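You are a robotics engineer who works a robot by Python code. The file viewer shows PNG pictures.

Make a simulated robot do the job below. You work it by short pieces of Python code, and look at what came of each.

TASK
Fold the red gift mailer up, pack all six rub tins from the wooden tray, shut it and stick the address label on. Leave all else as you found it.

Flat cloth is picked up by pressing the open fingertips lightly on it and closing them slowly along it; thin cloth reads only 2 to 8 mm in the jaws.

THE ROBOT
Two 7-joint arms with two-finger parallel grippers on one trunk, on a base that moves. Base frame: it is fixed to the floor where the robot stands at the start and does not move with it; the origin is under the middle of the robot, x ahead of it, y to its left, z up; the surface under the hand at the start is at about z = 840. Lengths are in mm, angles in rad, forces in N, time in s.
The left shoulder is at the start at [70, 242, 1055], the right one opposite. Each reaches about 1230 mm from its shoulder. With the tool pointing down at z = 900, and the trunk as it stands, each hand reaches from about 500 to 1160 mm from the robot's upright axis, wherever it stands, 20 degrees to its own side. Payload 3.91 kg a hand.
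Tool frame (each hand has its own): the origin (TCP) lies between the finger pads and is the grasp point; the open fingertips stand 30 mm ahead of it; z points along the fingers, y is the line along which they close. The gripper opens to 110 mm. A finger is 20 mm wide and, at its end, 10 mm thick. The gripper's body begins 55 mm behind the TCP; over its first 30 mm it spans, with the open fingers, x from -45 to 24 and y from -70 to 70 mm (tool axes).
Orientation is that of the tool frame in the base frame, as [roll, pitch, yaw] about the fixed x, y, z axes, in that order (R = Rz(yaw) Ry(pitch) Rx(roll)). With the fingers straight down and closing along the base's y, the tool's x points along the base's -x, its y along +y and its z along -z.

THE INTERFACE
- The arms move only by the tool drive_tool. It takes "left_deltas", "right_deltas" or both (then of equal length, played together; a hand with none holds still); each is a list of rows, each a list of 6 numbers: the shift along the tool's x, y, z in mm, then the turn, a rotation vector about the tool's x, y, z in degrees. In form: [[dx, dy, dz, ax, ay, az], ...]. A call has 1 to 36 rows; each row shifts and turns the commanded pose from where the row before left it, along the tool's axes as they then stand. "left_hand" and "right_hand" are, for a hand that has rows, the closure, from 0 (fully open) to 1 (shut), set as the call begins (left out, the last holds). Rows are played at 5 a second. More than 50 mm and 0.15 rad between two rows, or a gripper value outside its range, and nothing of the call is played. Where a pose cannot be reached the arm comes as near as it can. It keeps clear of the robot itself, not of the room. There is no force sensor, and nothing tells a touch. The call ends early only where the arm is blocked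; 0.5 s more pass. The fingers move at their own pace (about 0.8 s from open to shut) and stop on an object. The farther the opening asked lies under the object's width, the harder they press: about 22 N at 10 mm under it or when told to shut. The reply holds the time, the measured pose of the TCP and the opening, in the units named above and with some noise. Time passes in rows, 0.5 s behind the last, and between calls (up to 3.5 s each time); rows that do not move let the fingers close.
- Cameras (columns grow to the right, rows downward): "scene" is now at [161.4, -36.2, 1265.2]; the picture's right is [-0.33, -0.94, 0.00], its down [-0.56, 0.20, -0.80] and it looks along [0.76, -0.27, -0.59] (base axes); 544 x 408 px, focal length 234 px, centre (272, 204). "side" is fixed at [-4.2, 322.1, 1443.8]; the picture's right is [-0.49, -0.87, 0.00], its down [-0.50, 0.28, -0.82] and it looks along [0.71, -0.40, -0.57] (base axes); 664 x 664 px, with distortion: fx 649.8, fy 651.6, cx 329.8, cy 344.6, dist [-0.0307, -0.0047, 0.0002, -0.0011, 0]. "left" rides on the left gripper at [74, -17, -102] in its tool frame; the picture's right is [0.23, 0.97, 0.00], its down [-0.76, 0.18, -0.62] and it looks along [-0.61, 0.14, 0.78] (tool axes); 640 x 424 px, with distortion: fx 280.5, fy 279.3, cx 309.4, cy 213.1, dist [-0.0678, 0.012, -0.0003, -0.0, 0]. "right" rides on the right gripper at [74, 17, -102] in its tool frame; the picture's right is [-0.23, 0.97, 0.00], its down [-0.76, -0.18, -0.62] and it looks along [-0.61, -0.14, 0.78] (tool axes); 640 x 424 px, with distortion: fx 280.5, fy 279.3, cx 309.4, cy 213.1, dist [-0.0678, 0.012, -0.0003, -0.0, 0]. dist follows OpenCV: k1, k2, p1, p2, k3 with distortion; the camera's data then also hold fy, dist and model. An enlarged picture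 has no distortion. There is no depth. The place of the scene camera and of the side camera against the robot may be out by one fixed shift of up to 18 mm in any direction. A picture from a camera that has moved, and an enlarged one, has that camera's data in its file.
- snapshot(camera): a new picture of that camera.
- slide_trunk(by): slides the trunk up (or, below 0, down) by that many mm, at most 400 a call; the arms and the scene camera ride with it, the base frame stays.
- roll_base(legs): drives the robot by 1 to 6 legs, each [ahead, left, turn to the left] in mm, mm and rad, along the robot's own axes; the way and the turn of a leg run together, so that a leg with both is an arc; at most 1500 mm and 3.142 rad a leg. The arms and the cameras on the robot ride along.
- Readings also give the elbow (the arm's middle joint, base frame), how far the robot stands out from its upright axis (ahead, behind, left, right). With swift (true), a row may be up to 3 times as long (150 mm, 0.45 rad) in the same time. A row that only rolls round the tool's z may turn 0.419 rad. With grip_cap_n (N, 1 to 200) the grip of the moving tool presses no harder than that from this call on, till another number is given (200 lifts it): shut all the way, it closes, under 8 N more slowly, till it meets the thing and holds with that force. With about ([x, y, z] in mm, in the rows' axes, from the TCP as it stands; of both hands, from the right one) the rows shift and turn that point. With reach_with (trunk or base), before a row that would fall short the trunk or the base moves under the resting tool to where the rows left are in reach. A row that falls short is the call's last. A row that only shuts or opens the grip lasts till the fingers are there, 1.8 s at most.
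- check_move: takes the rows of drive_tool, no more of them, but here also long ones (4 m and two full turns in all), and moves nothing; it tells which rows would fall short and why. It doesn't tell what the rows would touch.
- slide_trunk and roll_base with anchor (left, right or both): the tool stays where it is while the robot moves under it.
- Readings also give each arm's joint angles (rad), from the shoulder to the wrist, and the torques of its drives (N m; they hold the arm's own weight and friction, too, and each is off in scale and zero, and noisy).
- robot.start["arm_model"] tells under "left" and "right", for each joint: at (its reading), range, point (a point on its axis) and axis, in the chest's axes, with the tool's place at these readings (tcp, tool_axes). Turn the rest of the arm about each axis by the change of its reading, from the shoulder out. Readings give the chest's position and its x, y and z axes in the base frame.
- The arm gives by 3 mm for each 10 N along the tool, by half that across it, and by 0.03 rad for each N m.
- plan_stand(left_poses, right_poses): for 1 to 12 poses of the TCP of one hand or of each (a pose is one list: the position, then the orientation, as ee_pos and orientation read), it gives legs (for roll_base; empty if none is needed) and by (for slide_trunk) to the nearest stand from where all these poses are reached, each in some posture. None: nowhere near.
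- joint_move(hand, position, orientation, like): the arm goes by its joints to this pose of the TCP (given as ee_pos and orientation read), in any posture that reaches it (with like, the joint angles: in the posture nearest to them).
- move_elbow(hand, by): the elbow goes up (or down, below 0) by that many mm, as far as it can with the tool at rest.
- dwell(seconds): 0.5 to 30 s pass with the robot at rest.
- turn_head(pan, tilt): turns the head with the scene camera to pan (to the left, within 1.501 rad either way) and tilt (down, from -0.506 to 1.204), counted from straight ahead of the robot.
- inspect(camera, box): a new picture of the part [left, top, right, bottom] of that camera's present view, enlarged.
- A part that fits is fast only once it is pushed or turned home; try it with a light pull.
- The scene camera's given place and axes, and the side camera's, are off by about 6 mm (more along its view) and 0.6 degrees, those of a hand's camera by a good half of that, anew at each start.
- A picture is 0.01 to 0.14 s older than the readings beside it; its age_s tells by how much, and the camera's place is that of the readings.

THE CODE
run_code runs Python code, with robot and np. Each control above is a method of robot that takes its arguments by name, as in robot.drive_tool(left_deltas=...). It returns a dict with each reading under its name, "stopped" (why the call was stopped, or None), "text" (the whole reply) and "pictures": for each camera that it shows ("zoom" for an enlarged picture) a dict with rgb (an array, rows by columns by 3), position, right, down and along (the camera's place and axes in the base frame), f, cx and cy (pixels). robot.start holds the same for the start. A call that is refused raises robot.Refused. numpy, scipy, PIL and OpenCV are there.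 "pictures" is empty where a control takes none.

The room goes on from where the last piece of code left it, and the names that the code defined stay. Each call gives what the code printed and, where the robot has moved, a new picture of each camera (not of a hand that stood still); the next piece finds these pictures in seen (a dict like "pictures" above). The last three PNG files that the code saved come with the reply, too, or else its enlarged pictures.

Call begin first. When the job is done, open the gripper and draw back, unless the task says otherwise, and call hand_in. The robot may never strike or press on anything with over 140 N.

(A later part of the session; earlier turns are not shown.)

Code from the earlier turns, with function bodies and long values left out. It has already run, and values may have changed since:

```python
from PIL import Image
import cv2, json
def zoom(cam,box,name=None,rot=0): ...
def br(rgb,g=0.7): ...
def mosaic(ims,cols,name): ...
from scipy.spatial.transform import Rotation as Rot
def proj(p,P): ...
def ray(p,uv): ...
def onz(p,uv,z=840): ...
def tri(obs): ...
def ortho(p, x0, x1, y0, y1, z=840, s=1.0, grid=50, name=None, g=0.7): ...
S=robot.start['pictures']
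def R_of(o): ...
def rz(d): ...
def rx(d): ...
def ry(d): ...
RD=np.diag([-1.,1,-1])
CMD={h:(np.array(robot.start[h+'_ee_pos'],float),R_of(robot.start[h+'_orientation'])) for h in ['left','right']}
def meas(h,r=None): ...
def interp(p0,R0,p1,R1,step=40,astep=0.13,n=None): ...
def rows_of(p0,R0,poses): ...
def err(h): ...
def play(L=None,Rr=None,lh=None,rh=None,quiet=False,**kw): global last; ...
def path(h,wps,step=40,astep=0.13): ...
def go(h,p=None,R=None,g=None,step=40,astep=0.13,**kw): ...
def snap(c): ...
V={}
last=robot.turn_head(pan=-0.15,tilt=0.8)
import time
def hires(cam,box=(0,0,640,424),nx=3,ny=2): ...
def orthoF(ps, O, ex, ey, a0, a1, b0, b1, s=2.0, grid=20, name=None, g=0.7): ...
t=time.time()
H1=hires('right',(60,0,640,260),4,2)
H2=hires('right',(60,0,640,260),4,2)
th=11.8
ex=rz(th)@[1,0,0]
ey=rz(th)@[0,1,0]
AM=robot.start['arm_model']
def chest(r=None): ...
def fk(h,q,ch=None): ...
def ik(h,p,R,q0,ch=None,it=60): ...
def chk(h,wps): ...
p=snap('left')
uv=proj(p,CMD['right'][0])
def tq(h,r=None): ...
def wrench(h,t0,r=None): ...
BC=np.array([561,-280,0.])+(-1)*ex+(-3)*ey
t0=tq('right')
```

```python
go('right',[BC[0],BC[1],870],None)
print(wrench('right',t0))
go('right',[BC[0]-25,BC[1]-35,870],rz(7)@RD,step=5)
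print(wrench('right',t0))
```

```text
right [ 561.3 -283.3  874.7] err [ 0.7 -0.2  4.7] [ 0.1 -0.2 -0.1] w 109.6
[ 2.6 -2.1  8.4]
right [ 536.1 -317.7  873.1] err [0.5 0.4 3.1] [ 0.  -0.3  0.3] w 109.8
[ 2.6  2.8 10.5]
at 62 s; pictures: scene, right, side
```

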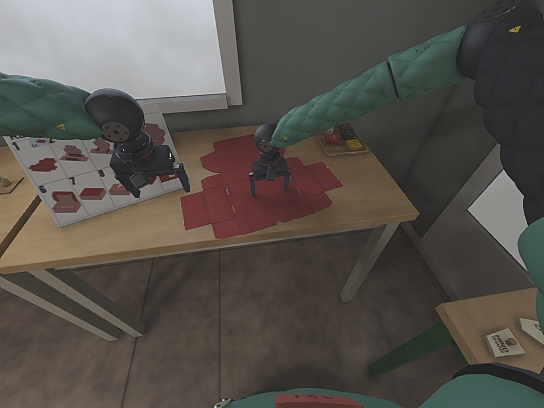

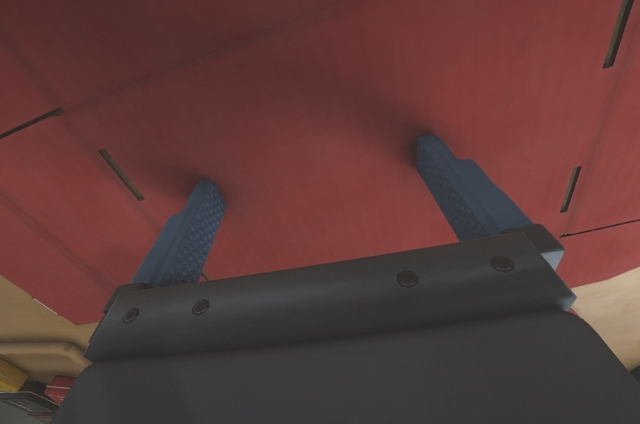

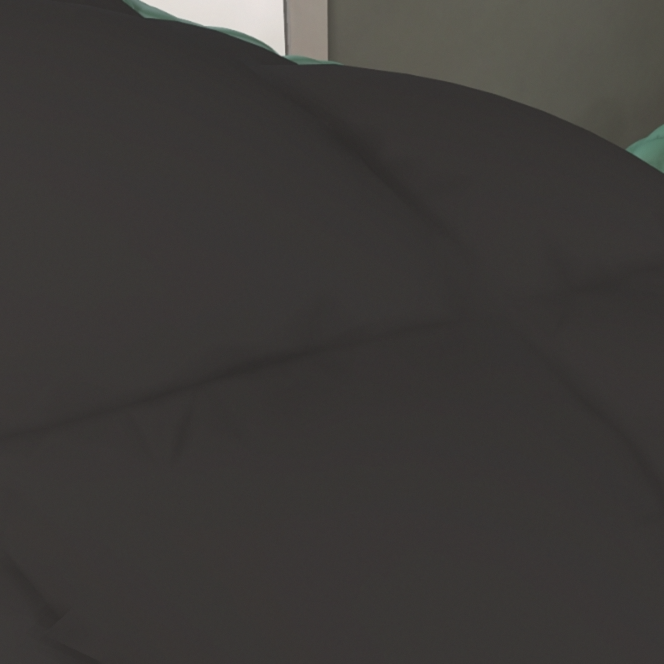

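```python
ZT=841.5; TH=2.0
# flat coordinates: x (v) to the lid, y (u) to the left
def mir(P): return [(x,-y) for x,y in P][::-1]
PAN={}
def pan(n,parent,poly,hp,ax): PAN[n]=dict(parent=parent,poly=np.array([(x,y,0) for x,y in poly],float),hp=np.array(list(hp)+[0.]),ax=np.array(ax,float))
pan('base',None,[(-84,-129.5),(84,-129.5),(84,129.5),(-84,129.5)],(0,0),(0,0,1))
pan('F','base',[(-84,-127),(-84,127),(-159.5,127),(-159.5,10),(-150,4),(-150,-4),(-159.5,-10),(-159.5,-127)],(-84,0),(0,1,0))
pan('B','base',[(84,-127),(84,127),(160,127),(160,-127)],(84,0),(0,-1,0))
for s,n in((1,'L'),(-1,'R')):
    m=lambda P:[(x,s*y) for x,y in P]
    pan('eF'+n,'F',m([(-86.5,127),(-86.5,203),(-90,206),(-142,206),(-155,181),(-158,127)]),(0,s*127),(s,0,0))
    pan('eB'+n,'B',m([(86.5,127),(86.5,203),(90,206),(142,206),(155,181),(158,127)]),(0,s*127),(s,0,0))
    pan('S'+n,'base',m([(-84.5,129.5),(84.5,129.5),(84.5,206.5),(-84.5,206.5)]),(0,s*129.5),(s,0,0))
    pan('T'+n,'S'+n,m([(-81,206.5),(81,206.5),(81,212.5),(-81,212.5)]),(0,s*206.5),(s,0,0))
    pan('I'+n,'T'+n,m([(-81,212.5),(81,212.5),(78,287.5),(59,287.5),(57,290),(31,290),(29,287.5),(-29,287.5),(-31,290),(-57,290),(-59,287.5),(-78,287.5)]),(0,s*212.5),(s,0,0))
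pan('lid','B',[(160,-118.5),(324,-118.5),(324,118.5),(160,118.5)],(160,0),(0,-1,0))
pan('tuck','lid',[(324,-115),(374,-115),(388,-109),(394,-95),(394,95),(388,109),(374,115),(324,115)],(324,0),(0,-1,0))
for s,n in((1,'L'),(-1,'R')):
    pan('D'+n,'lid',[(x,s*y) for x,y in [(162,118.5),(164,130),(170,141),(181,154),(200,168),(232,186.5),(293,186.5),(317,118.5)]],(0,s*118.5),(s,0,0))
BOX=dict(x=545.,y=-300.,th=10.,z=843.); ANG={n:0. for n in PAN}
def frames(box=None,ang=None):
    box=box or BOX; a=dict(ANG); a.update(ang or {})
    T={}
    for n,P in PAN.items():
        if P['parent'] is None: T[n]=(rz(box['th']),np.array([box['x'],box['y'],box['z']]))
        else:
            R,t=T[P['parent']]; Q=Rot.from_rotvec(P['ax']*np.radians(a[n])).as_matrix()
            T[n]=(R@Q,t+R@(P['hp']-Q@P['hp']))
    return T
def polys(box=None,ang=None):
    T=frames(box,ang); out={n:PAN[n]['poly']@T[n][0].T+T[n][1] for n in PAN}
    for i,(sx,sy) in enumerate([(1,1),(1,-1),(-1,1),(-1,-1)]):
        out['slot%d'%i]=np.array([(sx*27,sy*121,0),(sx*61,sy*121,0),(sx*61,sy*125.5,0),(sx*27,sy*125.5,0)])@T['base'][0].T+T['base'][1]
    return out
def B2W(p,box=None):
    box=box or BOX
    return rz(box['th'])@np.array(p,float)+[box['x'],box['y'],box['z']]
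def W2B(p,box=None):
    box=box or BOX
    return rz(box['th']).T@(np.array(p,float)-[box['x'],box['y'],box['z']])
def dense(P,st=6):
    out=[]
    for a,b in zip(P,np.roll(P,-1,0)):
        n=max(1,int(np.linalg.norm(b-a)/st)); out+=[a+(b-a)*k/n for k in range(n)]
    return np.array(out)
def overlay(p,name=None,sc=2,box=None,ang=None,only=None,pts=None,rot=False):
    im=cv2.resize(br(p['rgb']),None,fx=sc,fy=sc,interpolation=cv2.INTER_CUBIC); ov=im.copy()
    for n,P in polys(box,ang).items():
        if only is not None and n not in only: continue
        D=dense(P); 
        if ((D-p['position'])@p['along']).min()<20: continue
        cv2.polylines(ov,[np.round((proj(p,D)*sc-0.5)*16).astype(np.int32)],True,(0,255,255),1,cv2.LINE_AA,4)
    for q in (pts if pts is not None else []):
        cv2.circle(ov,tuple(np.round(proj(p,q)*sc).astype(int)),3,(255,255,0),-1)
    im=cv2.addWeighted(im,0.45,ov,0.55,0)
    if rot: im=im[::-1,::-1]
    if name: Image.fromarray(im).save(name)
    return im
from scipy.optimize import minimize
from scipy.ndimage import map_coordinates
def cls(rgb):
    f=cv2.GaussianBlur(rgb.astype(np.float32),(0,0),0.7)+1; r,g,b=f[...,0],f[...,1],f[...,2]
    red=(r/g>1.55)&(g/b<1.2)&(r>35); tab=(r/g>1.1)&(r/g<1.5)&(g/b>1.22)
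    return red,tab
def fitbox(ps,free=('x','y','th'),ang_free=(),sig=(6,2.5,1.0),verbose=True):
    Ms=[]
    for p in ps:
        red,tab=cls(p['rgb']); Ms.append(red.astype(np.float32)-tab.astype(np.float32))
    def unpack(v):
        b=dict(BOX); b.update(zip(free,v[:len(free)])); return b,dict(zip(ang_free,v[len(free):]))
    def cost(v,s):
        b,a=unpack(v); PP=polys(b,a); c=0
        for p,M in zip(ps,Ms):
            K=3; m=np.zeros((M.shape[0]*K,M.shape[1]*K),np.uint8)
            for n,P in PP.items():
                D=dense(P,25)
                if n.startswith('slot') or ((D-p['position'])@p['along']).min()<20: continue
                cv2.fillPoly(m,[np.round((proj(p,D)*K-0.5)*16).astype(np.int32)],255,cv2.LINE_8,4)
            m=cv2.resize(m,(M.shape[1],M.shape[0]),interpolation=cv2.INTER_AREA)
            c-=(m*M).sum()/255
        return c
    v=np.array([BOX[k] for k in free]+[ANG[k] for k in ang_free],float)
    st=np.array([0.4 if k=='th' else 1. for k in free]+[1.5]*len(ang_free))
    for s in sig:
        r=minimize(cost,v,args=(s,),method='Nelder-Mead',options=dict(initial_simplex=np.vstack([v,v+np.diag(st*s)]),xatol=0.1,fatol=1,maxfev=150)); v=r.x
    b,a=unpack(v); BOX.update({k:float(x) for k,x in b.items()}); ANG.update(a)
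    if verbose: print({k:round(x,1) for k,x in BOX.items()},{k:round(float(x),1) for k,x in a.items()})
pl=snap('left'); pr=seen['right']
fitbox([pl,pr])
overlay(pl,'a.png');overlay(pr,'b.png')
```

```text
{'x': 546.9, 'y': -295.6, 'th': 11.7, 'z': 843.0} {}
at 62 s; pictures: a.png, b.png
```

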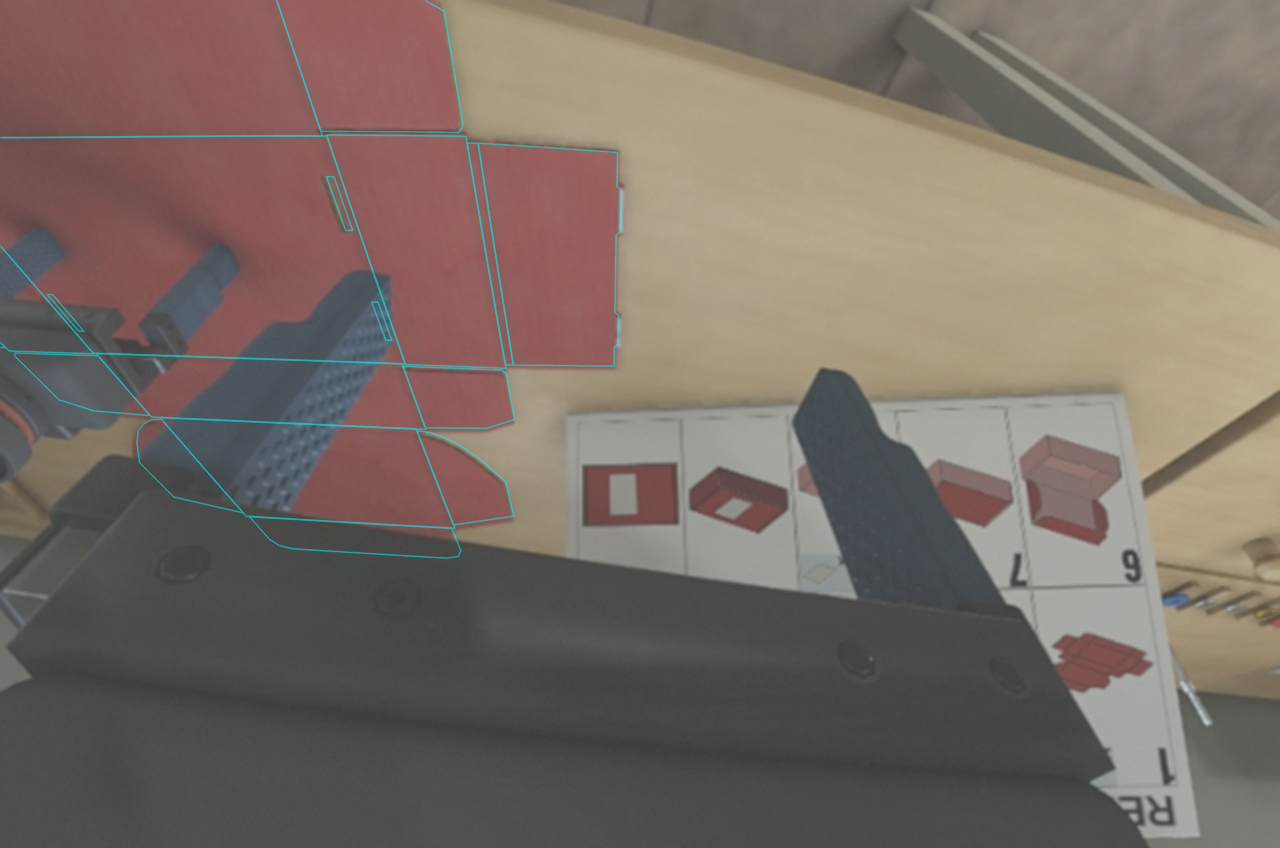

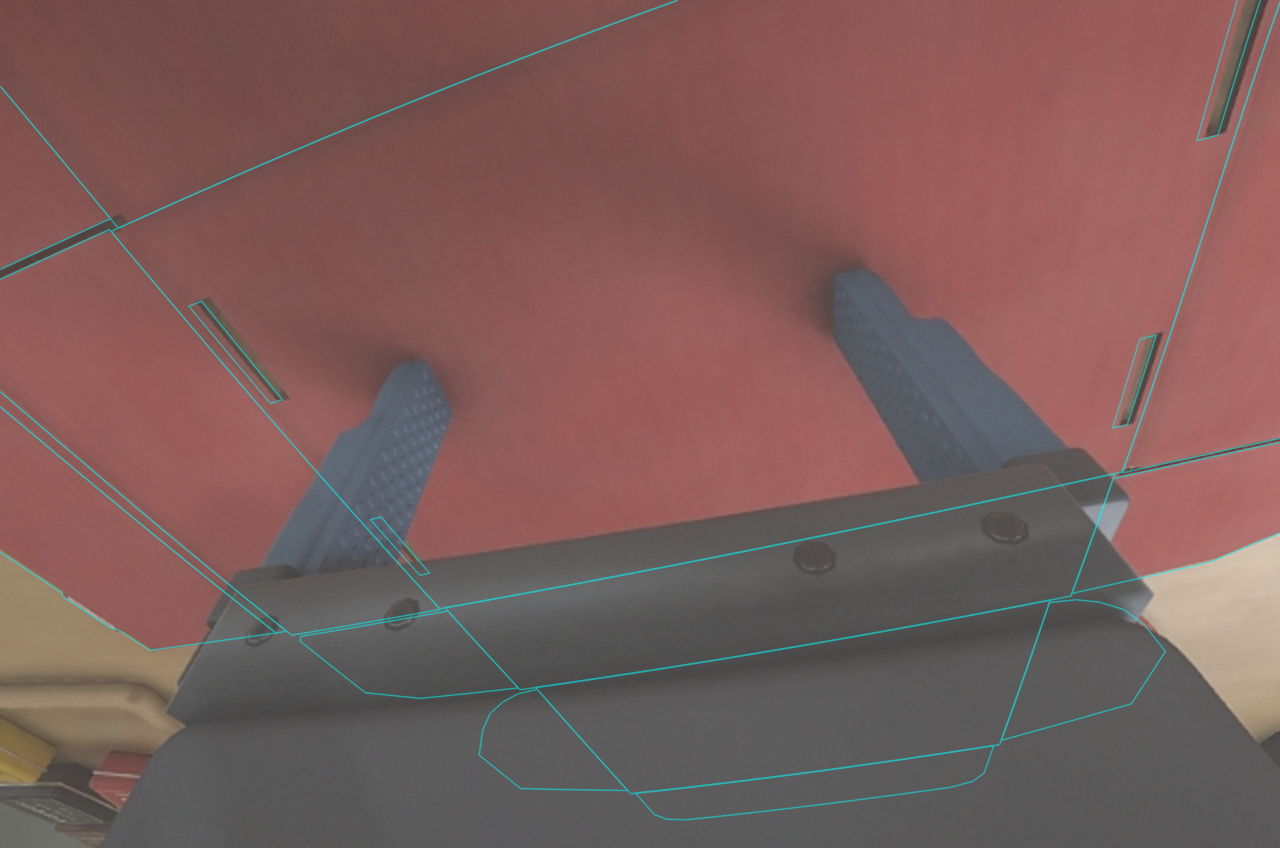

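```python
def unit(v): v=np.array(v,float); return v/np.linalg.norm(v)
def Rt(z,x):
    z=unit(z); x=np.array(x,float); x=unit(x-z*(x@z)); return np.stack([x,np.cross(z,x),z],1)
def gboxes(h,w):
    cy=17 if h=='right' else -17
    B={'f+':([-10,w/2,5],[10,w/2+10,30]),'f-':([-10,-w/2-10,5],[10,-w/2,30]),
       'g+':([-10,w/2,-55],[10,w/2+15,5]),'g-':([-10,-w/2-15,-55],[10,-w/2,5]),
       'body':([-45,-72,-85],[24,72,-55]),'body2':([-48,-72,-138],[32,72,-85]),
       'cam':([45,cy-30,-150],[108,cy+30,-85]),'wrist':([-48,-48,-245],[48,48,-138])}
    return {k:(np.array(a,float),np.array(b,float)) for k,(a,b) in B.items()}
def bpts(a,b,st=12):
    g=[np.linspace(a[i],b[i],max(2,int((b[i]-a[i])/st)+1)) for i in range(3)]
    P=np.stack(np.meshgrid(*g,indexing='ij'),-1).reshape(-1,3)
    return P[(np.isclose(P,a)|np.isclose(P,b)).any(1)]
def sdf(P,a,b):
    q=np.abs(P-(a+b)/2)-(b-a)/2
    return np.linalg.norm(np.maximum(q,0),axis=1)+np.minimum(q.max(1),0)
def gdist(h,pose,w,P,parts=None):
    Q=(P-pose[0])@pose[1]
    d={k:sdf(Q,a,b).min() for k,(a,b) in gboxes(h,w).items() if parts is None or k in parts}
    k=min(d,key=d.get); return round(float(d[k]),1),k
def gpts(h,pose,w,parts=None):
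    return np.vstack([bpts(a,b) for k,(a,b) in gboxes(h,w).items() if parts is None or k in parts])@pose[1].T+pose[0]
def hh(pl,wl,pr,wr): return gdist('left',pl,wl,gpts('right',pr,wr))
from matplotlib.path import Path as MPath
```

```text
Traceback (most recent call last):
  File "code15", line 26, in <module>
    from matplotlib.path import Path as MPath
ModuleNotFoundError: No module named 'matplotlib'
at 62 s; pictures: none, as the robot has not moved
```

```python
for n,P in PAN.items():
    c=P['poly'][:,:2].astype(np.float32); lo=c.min(0); hi=c.max(0)
    pts=[(x,y,0) for x in np.arange(lo[0],hi[0],8) for y in np.arange(lo[1],hi[1],8) if cv2.pointPolygonTest(c,(float(x),float(y)),False)>0]
    P['pts']=np.vstack([dense(P['poly'],4)]+([np.array(pts)] if pts else []))
def ppts(ang=None,box=None):
    T=frames(box,ang); return {n:PAN[n]['pts']@T[n][0].T+T[n][1] for n in PAN}
def clear(h,pose,w,ang=None,parts=None,lim=15,box=None):
    out={}
    for n,P in ppts(ang,box).items():
        d=gdist(h,pose,w,P,parts)
        if d[0]<lim: out[n]=d
    return out
def RB(): return rz(BOX['th'])
def tippose(tip,R,off=(0,0,30)):
    # world pose of the TCP so that the tool point off is at the world point tip
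    return np.array(tip,float)-R@np.array(off,float),R
def lowest(R,w=0):
    C=np.array([(sx*10,sy*(w/2+10),30) for sx in(1,-1) for sy in (1,-1)])@R.T
    return C[:,2].min()
def hold_pose(v,u,R,press,w=0,ztop=844.3):
    p=B2W([v,u,0])-R@np.array([0,0,30.]); p[2]=ztop-lowest(R,w)-press
    return p,R
def follow(h,poses,g=None,step=40,astep=0.13,**kw):
    ps=path(h,poses,step,astep)
    return play(L=ps,lh=g,**kw) if h=='left' else play(Rr=ps,rh=g,**kw)
Rh=RB()@rx(20)@RD   # leaning out to the right
print(Rh)
hp=hold_pose(25,-85,Rh,0)
Rl=RB()@RD
for v,z in [(-170,0),(-84,60),(-30,50)]:
    lp=tippose(B2W([v,60,z]),Rl); print(hh(lp,0,hp,0))
print(clear('right',hp,0,{'F':135},lim=40))
go('right',CMD['right'][0]+[0,0,30],None)
follow('right',[hold_pose(25,-85,Rh,-25)],g=1.0)
follow('right',[hold_pose(25,-85,Rh,-4)])
t0=tq('right')
follow('right',[hold_pose(25,-85,Rh,6)],step=4); print(wrench('right',t0))
lp=tippose(B2W([-175,60,40]),Rl)
follow('left',[(lp[0]+[0,0,60],Rl),lp],g=1.0)
print(last['left_elbow'])
last=robot.move_elbow(hand='left',by=-200); print(last['text'])
```

```text
[[-0.97927917 -0.19030181 -0.0692642 ]
 [-0.20251496  0.92022141  0.3349332 ]
 [ 0.          0.34202014 -0.93969262]]
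(78.5, 'body2')
(55.5, 'body')
(41.2, 'body')
{'base': (2.9, 'f-'), 'eFR': (36.1, 'body'), 'SR': (31.8, 'g-')}
right [ 536.7 -320.2  898.8] err [ 1.1 -2.1 -1.2] [-0.1 -0.3  0.1] w 109.9
right [ 592.4 -386.9  900.3] err [ 1.7 -3.  -0.6] [-0.2 -0.5  0.2] w 0.0
right [ 591.2 -383.6  880.1] err [0.5 0.3 0.2] [-0.  -0.2  0.2] w 0.0
right [ 591.5 -384.5  873.9] err [ 0.8 -0.6  4. ] [-0.  -0.4  0.2] w 0.0
[-0.5 -1.2  5.7]
left [ 363.5 -271.4  914.5] err [0.1 0.9 1.5] [ 0.1 -0.1 -0.2] w 0.1
[350.6, 173.0, 1348.8]
t: 70.5
left_ee_pos: [361.8, -271.5, 914.1]
left_orientation: [3.141, 0.002, -2.941]
left_width: 0.1
left_joint angles: [1.368, 0.471, -1.649, 2.058, -1.822, 1.506, -1.342]
left_joint torques: [46.02, 1.53, 19.2, 1.16, 0.02, 0.11, 0.02]
left_elbow: [329.9, 227.0, 1151.5]
right_ee_pos: [593.0, -384.4, 874.0]
right_orientation: [2.791, 0.007, -2.934]
right_width: 0.0
right_joint angles: [1.641, 0.675, -2.046, 1.604, -1.206, 0.922, -2.609]
right_joint torques: [44.61, 0.06, 12.95, 0.94, -0.29, 0.11, 0.15]
right_elbow: [283.4, -782.6, 1268.7]
trunk travel left (down, up): [-700.0, 240.0]
robot x, y, heading: [-229.8, -231.3, 0.001]
stands out: [904.0, 270.0, 530.0, 654.0]
chest position: [-215.8, -229.7, 1254.4]
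chest axes: [[0.9999, 0.0017, -0.0099], [-0.0017, 1.0, 0.0011], [0.0099, -0.0011, 1.0]]
head pan, tilt: [-0.148, 0.799]
at 70 s; pictures: scene, right, left, side
```

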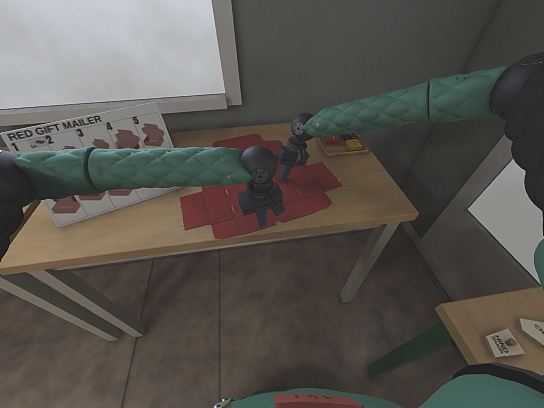

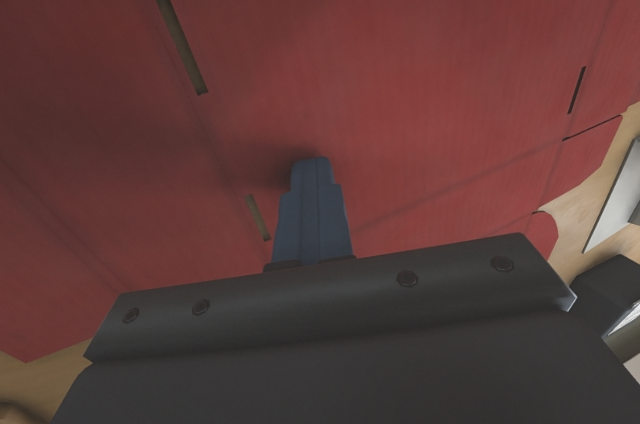

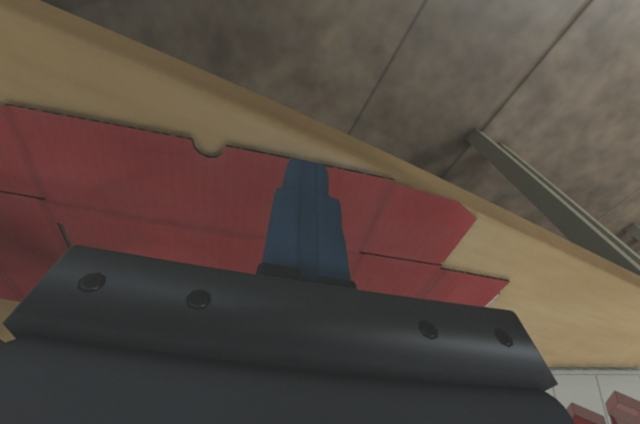

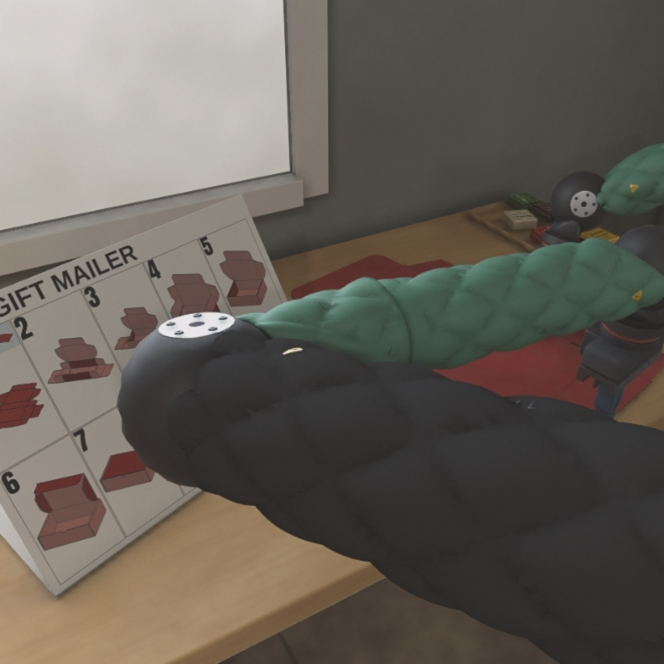

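```python
last=robot.move_elbow(hand='left',by=190)
print('top right',tri([(S['side'],(242,195)),(S['scene'],(160,112))]))
print('top left',tri([(S['left'],(532,261)),(pl,(1199/2,835/2))]))
print('bot left',onz(S['side'],(57,596),841),'bot right',onz(V['r2'],(537,94),841))
def touch(h,R,xy_tip,z0,z1,dz=1.0,lim=2.5,w=0,verbose=True):
    # lower the lowest tip corner from z0 to z1; returns the height where it stopped
    t0=None; out=[]
    for z in np.arange(z0,z1-0.01,-dz):
        p=np.array([xy_tip[0],xy_tip[1],0])-R@np.array([0,0,30.]); p[2]=z-lowest(R,w)
        go(h,p,R,quiet=True)
        if t0 is None: t0=tq(h)
        e=err(h)[0]; F=wrench(h,t0); out.append((z,z+e[2],F[2]))
        if verbose: print(round(z,1),round(z+e[2],1),F)
        if e[2]>lim and F[2]>3: break
    return out
touch('left',Rl,B2W([-173,45,0]),849,836,1.5)
zoom('left',[230,110,390,216],'a.png',180)
```

```text
top right (array([ 761.36267556,   20.09554752, 1116.73922603]), [np.float64(1.8499850510498737), np.float64(1.8499850510495286)])
top left (array([ 622.87136078,  418.65372885, 1113.61422593]), [np.float64(0.39603503344092106), np.float64(0.39603503344091445)])
bot left [487.71681061 371.85894706 841.        ] bot right [623.52320031 -20.73516656 841.        ]
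849.0 848.6 [0. 0. 0.]
847.5 847.3 [-0.5  0.2 -0.1]
846.0 848.0 [ 0.3 -0.4 -1.6]
844.5 845.0 [-0.6  0.4  0.9]
843.0 844.1 [-0.8  0.2 -0.1]
841.5 843.4 [-0.2  0.2 -0.1]
840.0 841.2 [-0.1 -0.4  0. ]
838.5 840.3 [ 0.8 -0.1  0.6]
837.0 840.3 [-0.8 -0.5  4.4]
at 78 s; pictures: scene, left, side, a.png
```

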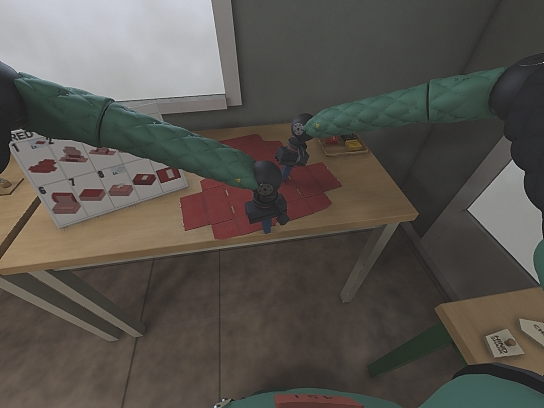

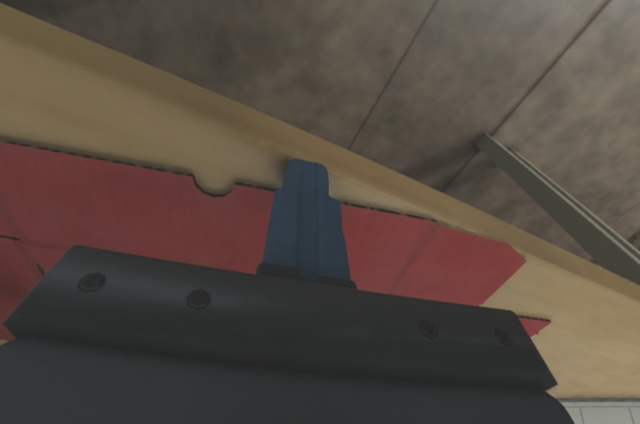

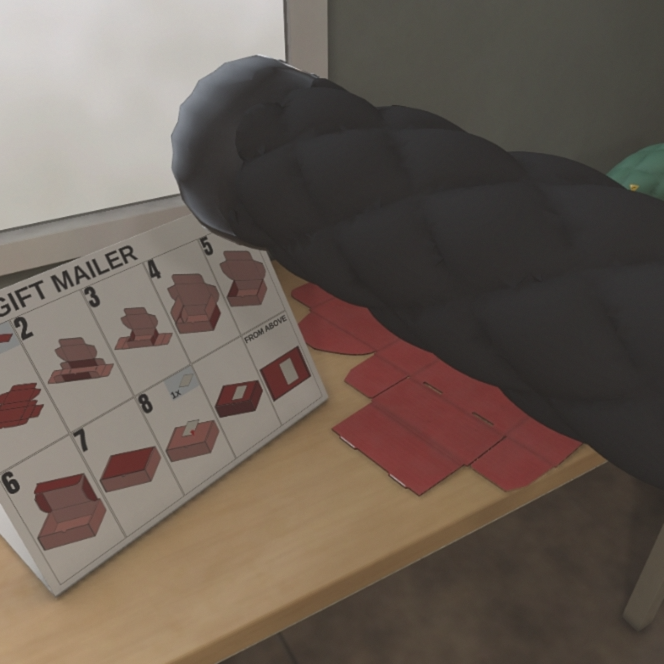

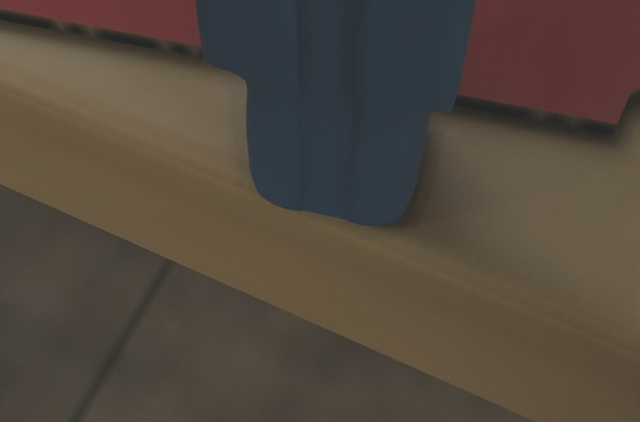

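```python
follow('right',[hold_pose(25,-85,Rh,10)],step=4)
def bz(v,u,z):
    p=B2W([v,u,0]); p[2]=z; return p
EF=(-10,0,30)
t0=tq('left')
for v in (-162,-160,-158.5,-157):
    follow('left',[tippose(bz(v,45,839.0),Rl,EF)],step=2); print(v,wrench('left',t0))
wps=[]
for a in np.arange(2,21,2):
    r=72.8; wps.append(tippose(bz(-84-r*np.cos(np.radians(a)),45,839.0+r*np.sin(np.radians(a))),Rl,EF))
follow('left',wps); print(wrench('left',t0))
```

```text
right [ 592.8 -383.6  872.3] err [2.1 0.3 6.4] [ 0.2 -0.4  0.1] w 0.0
left [ 367.1 -285.2  869.9] err [-2.2  1.2  0.9] [ 0.  -0.  -0.2] w 0.1
-162 [-1.4  0.2 -3.9]
left [ 367.6 -285.1  869.9] err [-3.7  0.9  0.9] [-0.   0.1 -0.2] w 0.1
-160 [-6.9  1.1 -2.9]
left [ 369.7 -284.4  870.2] err [-3.1  1.3  1.2] [ 0.   0.2 -0.2] w 0.1
-158.5 [-7.6  1.6 -3.6]
left [ 371.8 -284.8  869.7] err [-2.4  0.6  0.7] [ 0.1  0.4 -0.4] w 0.1
-157 [-9.2  1.4 -3.2]
left [ 377.5 -284.2  894.7] err [-1.2  0.3  0.8] [ 0.  -0.  -0.2] w 0.1
[-0.3  0.6 -4.7]
at 83 s; pictures: scene, left, side
```

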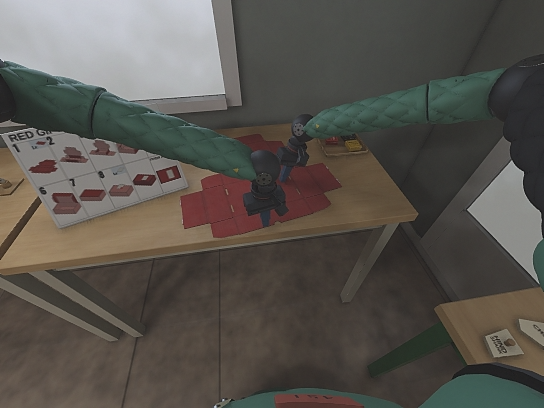

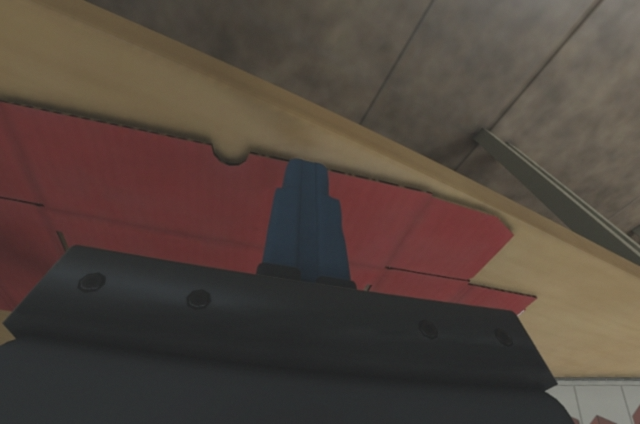

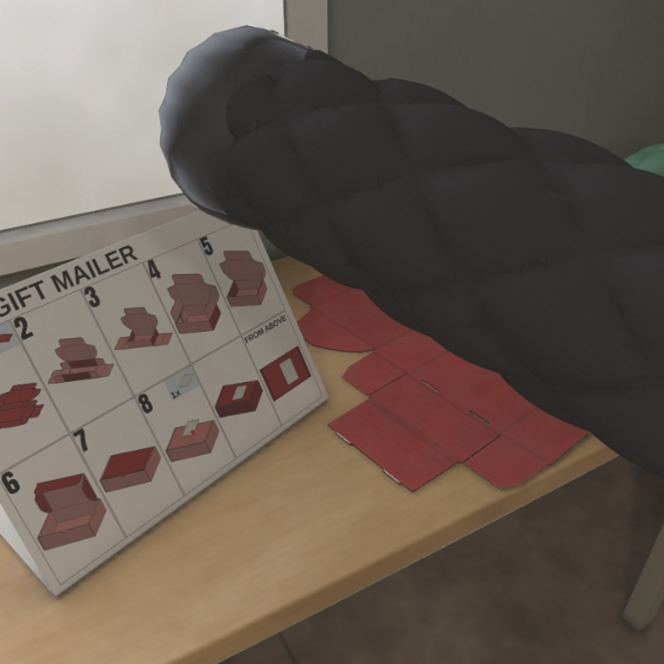

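```python
pl=snap('left'); pr=snap('right')
fitbox([pl,pr],ang_free=('F',))
overlay(pl,'a.png')
zoom('left',[190,100,430,260],'b.png',180)
```

```text
{'x': 551.8, 'y': -291.8, 'th': 10.3, 'z': 843.0} {'F': -1.2}
at 83 s; pictures: a.png, b.png
```

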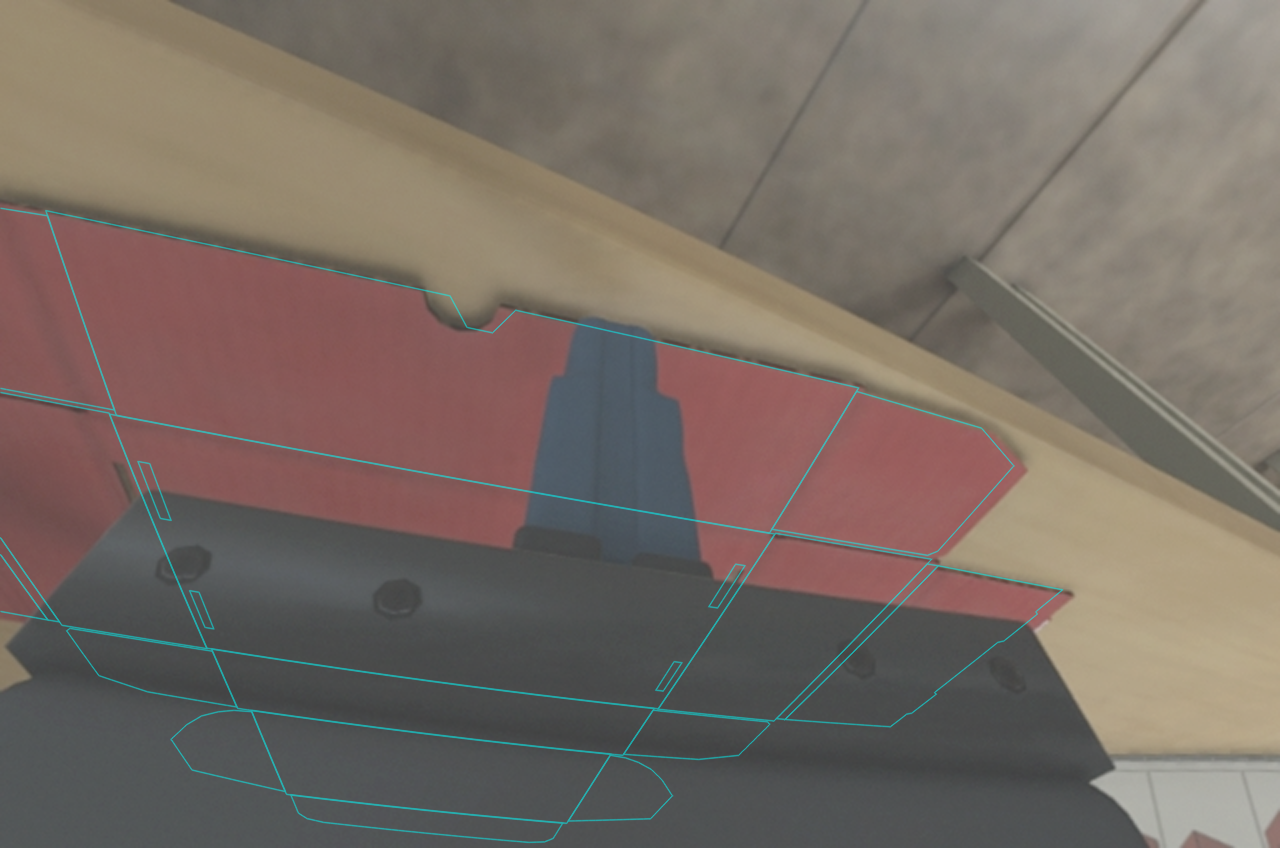

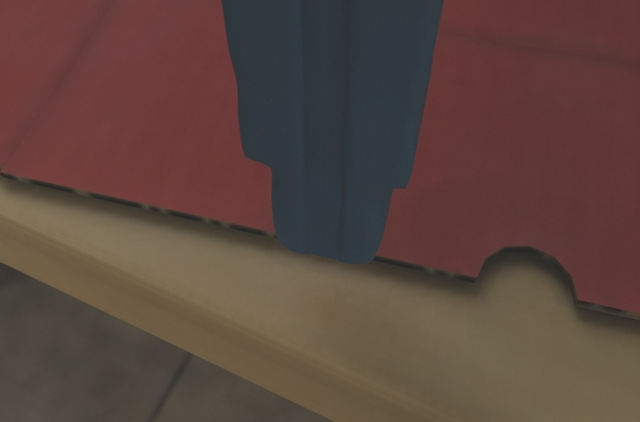

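```python
BOX.update(x=550,y=-296,th=10.3); ANG['F']=3
follow('left',[tippose(bz(-185,35,880),Rl,EF)])
go('right',CMD['right'][0]+[0,0,30],None)
Rh=RB()@ry(25)@RD
follow('right',[hold_pose(45,0,Rh,-30,110)],g=0.0)
follow('right',[hold_pose(45,0,Rh,-3,110)])
t0=tq('right')
follow('right',[hold_pose(45,0,Rh,9,110)],step=4); print(wrench('right',t0))
pl=snap('left'); pr=snap('right')
fitbox([pl,pr],ang_free=('F',),sig=(3,3,1))
overlay(pl,'a.png');overlay(pr,'b.png')
```

```text
left [ 351.1 -296.7  911.9] err [-0.8 -0.   1.9] [ 0.1 -0.2 -0.3] w 0.1
right [ 592.4 -384.1  897.1] err [ 1.7 -0.2  1.2] [ 0.1 -0.2 -0. ] w 0.0
right [ 608.1 -285.2  906.9] err [1.4 0.5 1.2] [ 0.1 -0.2  0. ] w 109.9
right [ 608.5 -284.6  879. ] err [1.8 1.1 0.3] [ 0.3 -0.1  0.1] w 109.9
right [ 607.8 -284.8  874.3] err [1.1 0.9 7.6] [-0.  -0.1  0.1] w 109.6
[-3.6 -2.3 17.5]
{'x': 550.1, 'y': -290.0, 'th': 10.0, 'z': 843.0} {'F': 0.5}
at 89 s; pictures: scene, right, left, side, a.png, b.png
```

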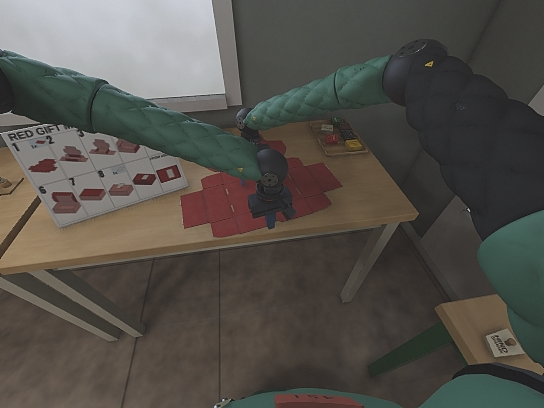

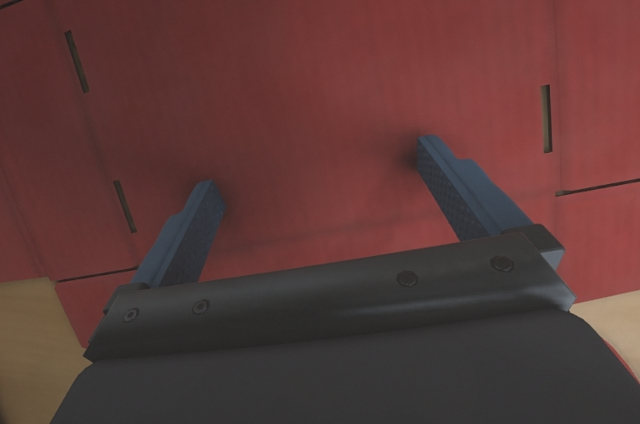

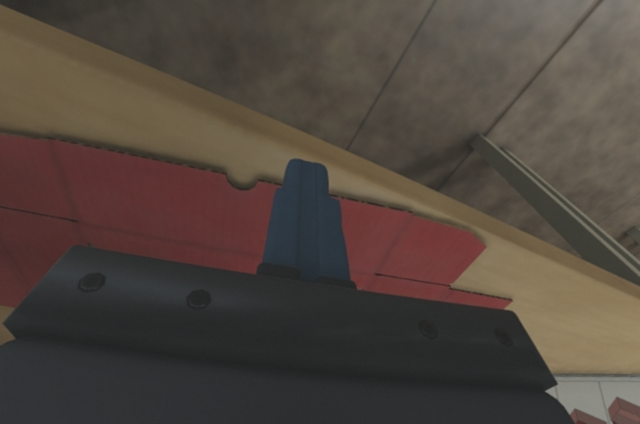

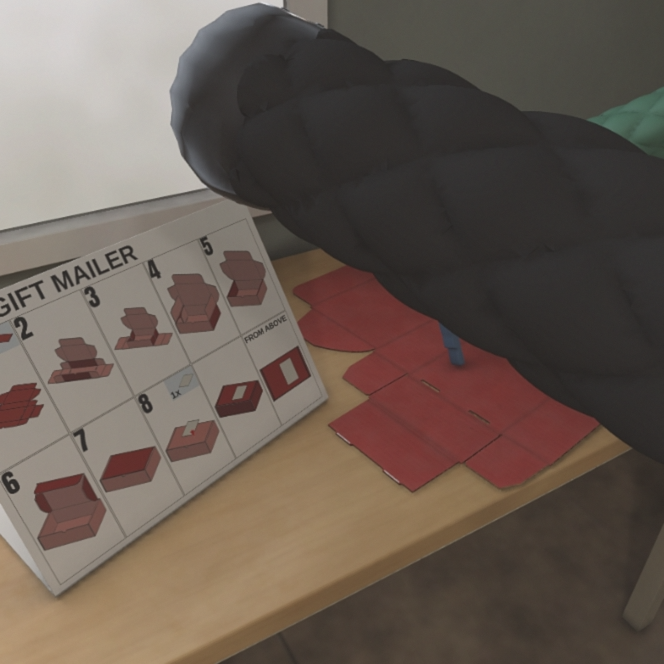

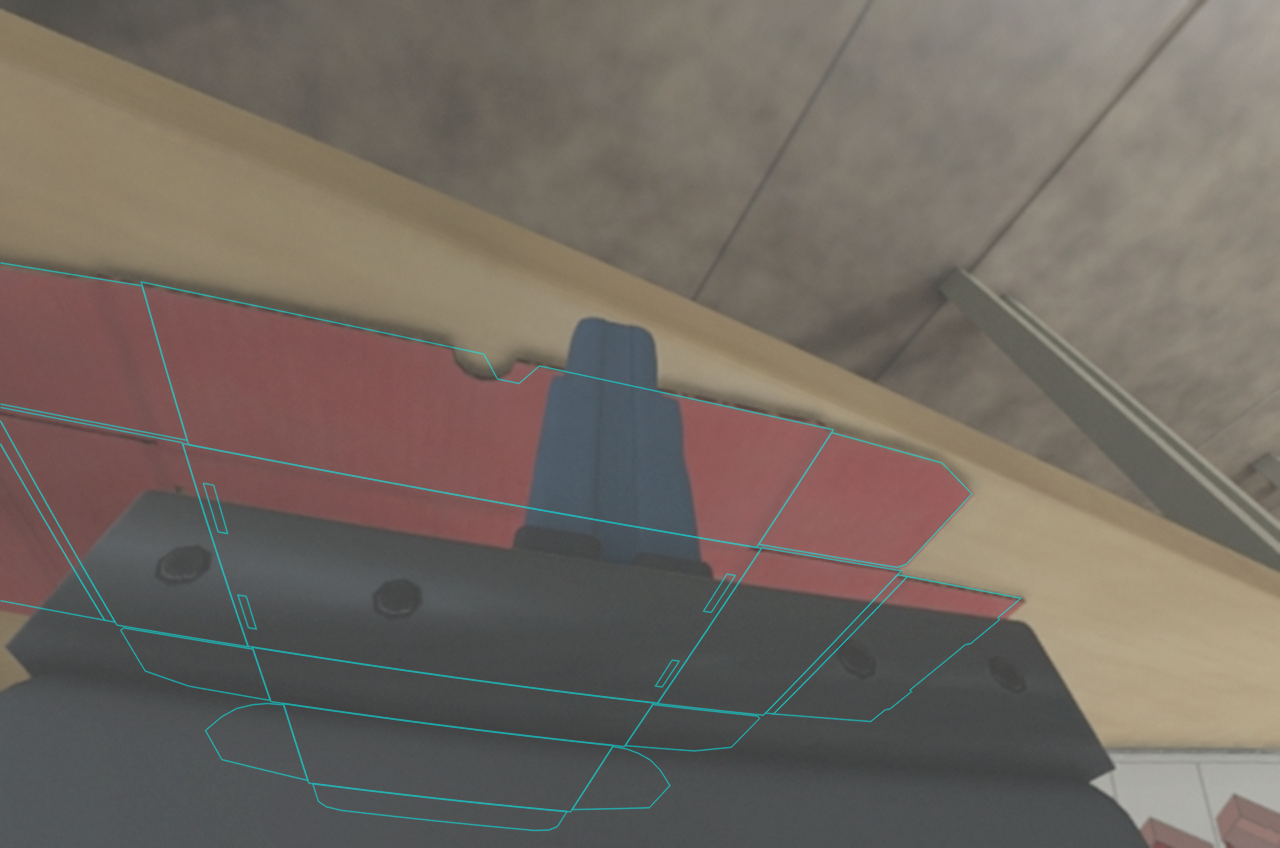

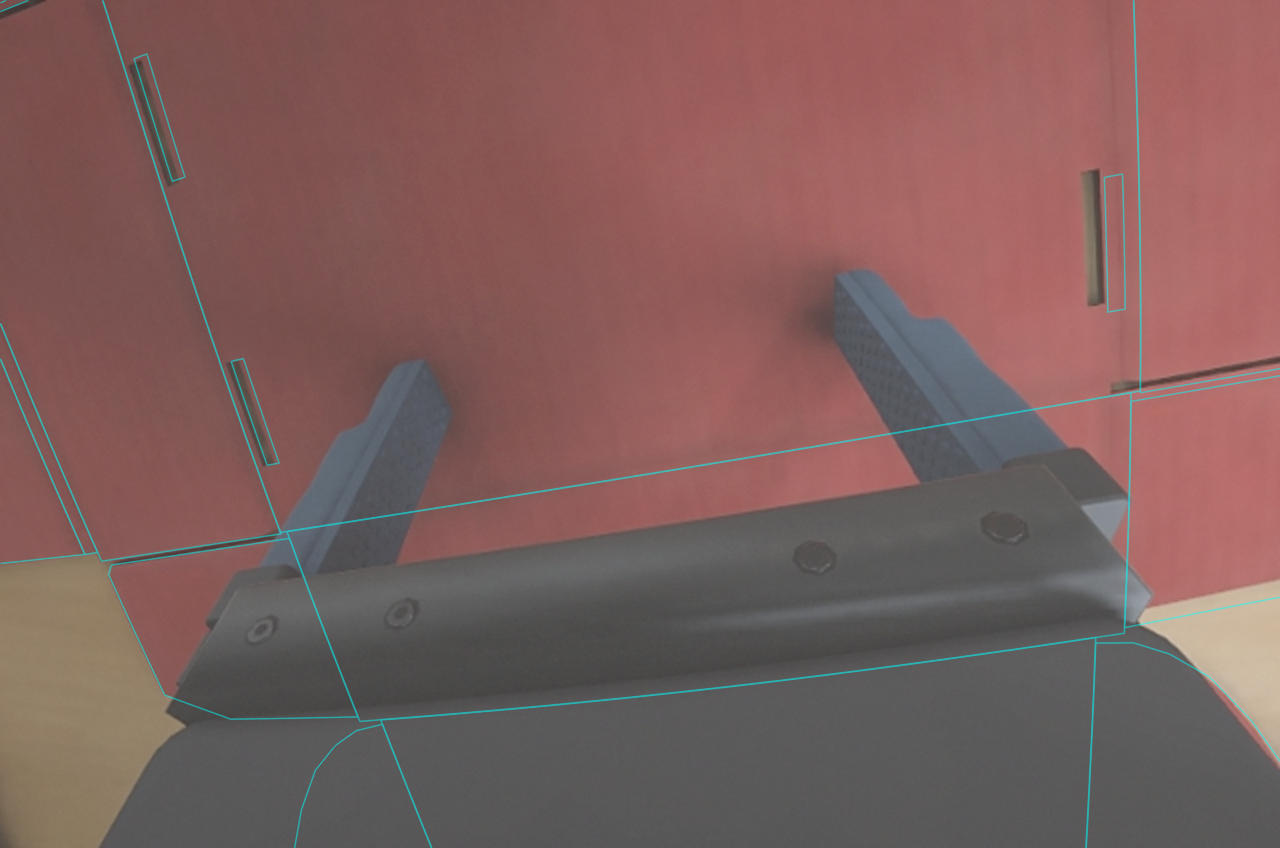

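```python
go('right',CMD['right'][0]+[0,0,60],None,quiet=True)
go('left',[380,0,1100],RD,g=1.0,quiet=True)
CV={'left':[],'right':[]}
def lookpose(h,cam,R):
    return np.array(cam,float)-R@np.array([74,17 if h=='right' else -17,-102.]),R
for cam,R in [([430,-330,1130],ry(10)@RD),([520,-470,1030],rz(-40)@ry(20)@RD),([600,-300,1200],rz(-90)@ry(20)@RD),([780,-330,1080],rz(-150)@ry(15)@RD),([760,-420,1050],rz(-80)@ry(25)@RD),([620,-480,1100],rz(20)@ry(25)@RD),([420,-500,1020],rz(25)@ry(5)@RD)]:
    p,R=lookpose('right',cam,R)
    if not follow('right',[(p,R)],g=1.0,quiet=True): break
    last=robot.dwell(seconds=0.5)
    CV['right'].append((snap('right'),CMD['right']))
go('right',[520,-620,1100],RD)
for cam,R in [([430,-230,1130],ry(10)@RD),([480,-130,1060],rz(40)@ry(20)@RD),([580,-250,1200],rz(90)@ry(20)@RD),([700,-280,1120],rz(140)@ry(15)@RD),([600,-200,1150],rz(-15)@ry(25)@RD),([400,-130,1020],rz(-20)@ry(5)@RD)]:
    p,R=lookpose('left',cam,R)
    if not follow('left',[(p,R)],g=1.0,quiet=True): break
    last=robot.dwell(seconds=0.5); print(last['left_elbow'])
    CV['left'].append((snap('left'),CMD['left']))
mosaic([br(p['rgb']) for p,_ in CV['right']],3,'a.png');mosaic([br(p['rgb']) for p,_ in CV['left']],3,'b.png')
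```

```text
right [ 518.  -620.7 1100.2] err [-2.  -0.7  0.2] [-0.  -0.2  0.1] w 0.0
[328.4, 225.7, 1372.1]
[275.2, 333.4, 1316.4]
[299.2, 255.1, 1423.5]
[344.1, 130.1, 1423.8]
[361.5, 155.9, 1303.7]
[302.7, 304.5, 1277.8]
at 135 s; pictures: scene, right, left, side, a.png, b.png
```

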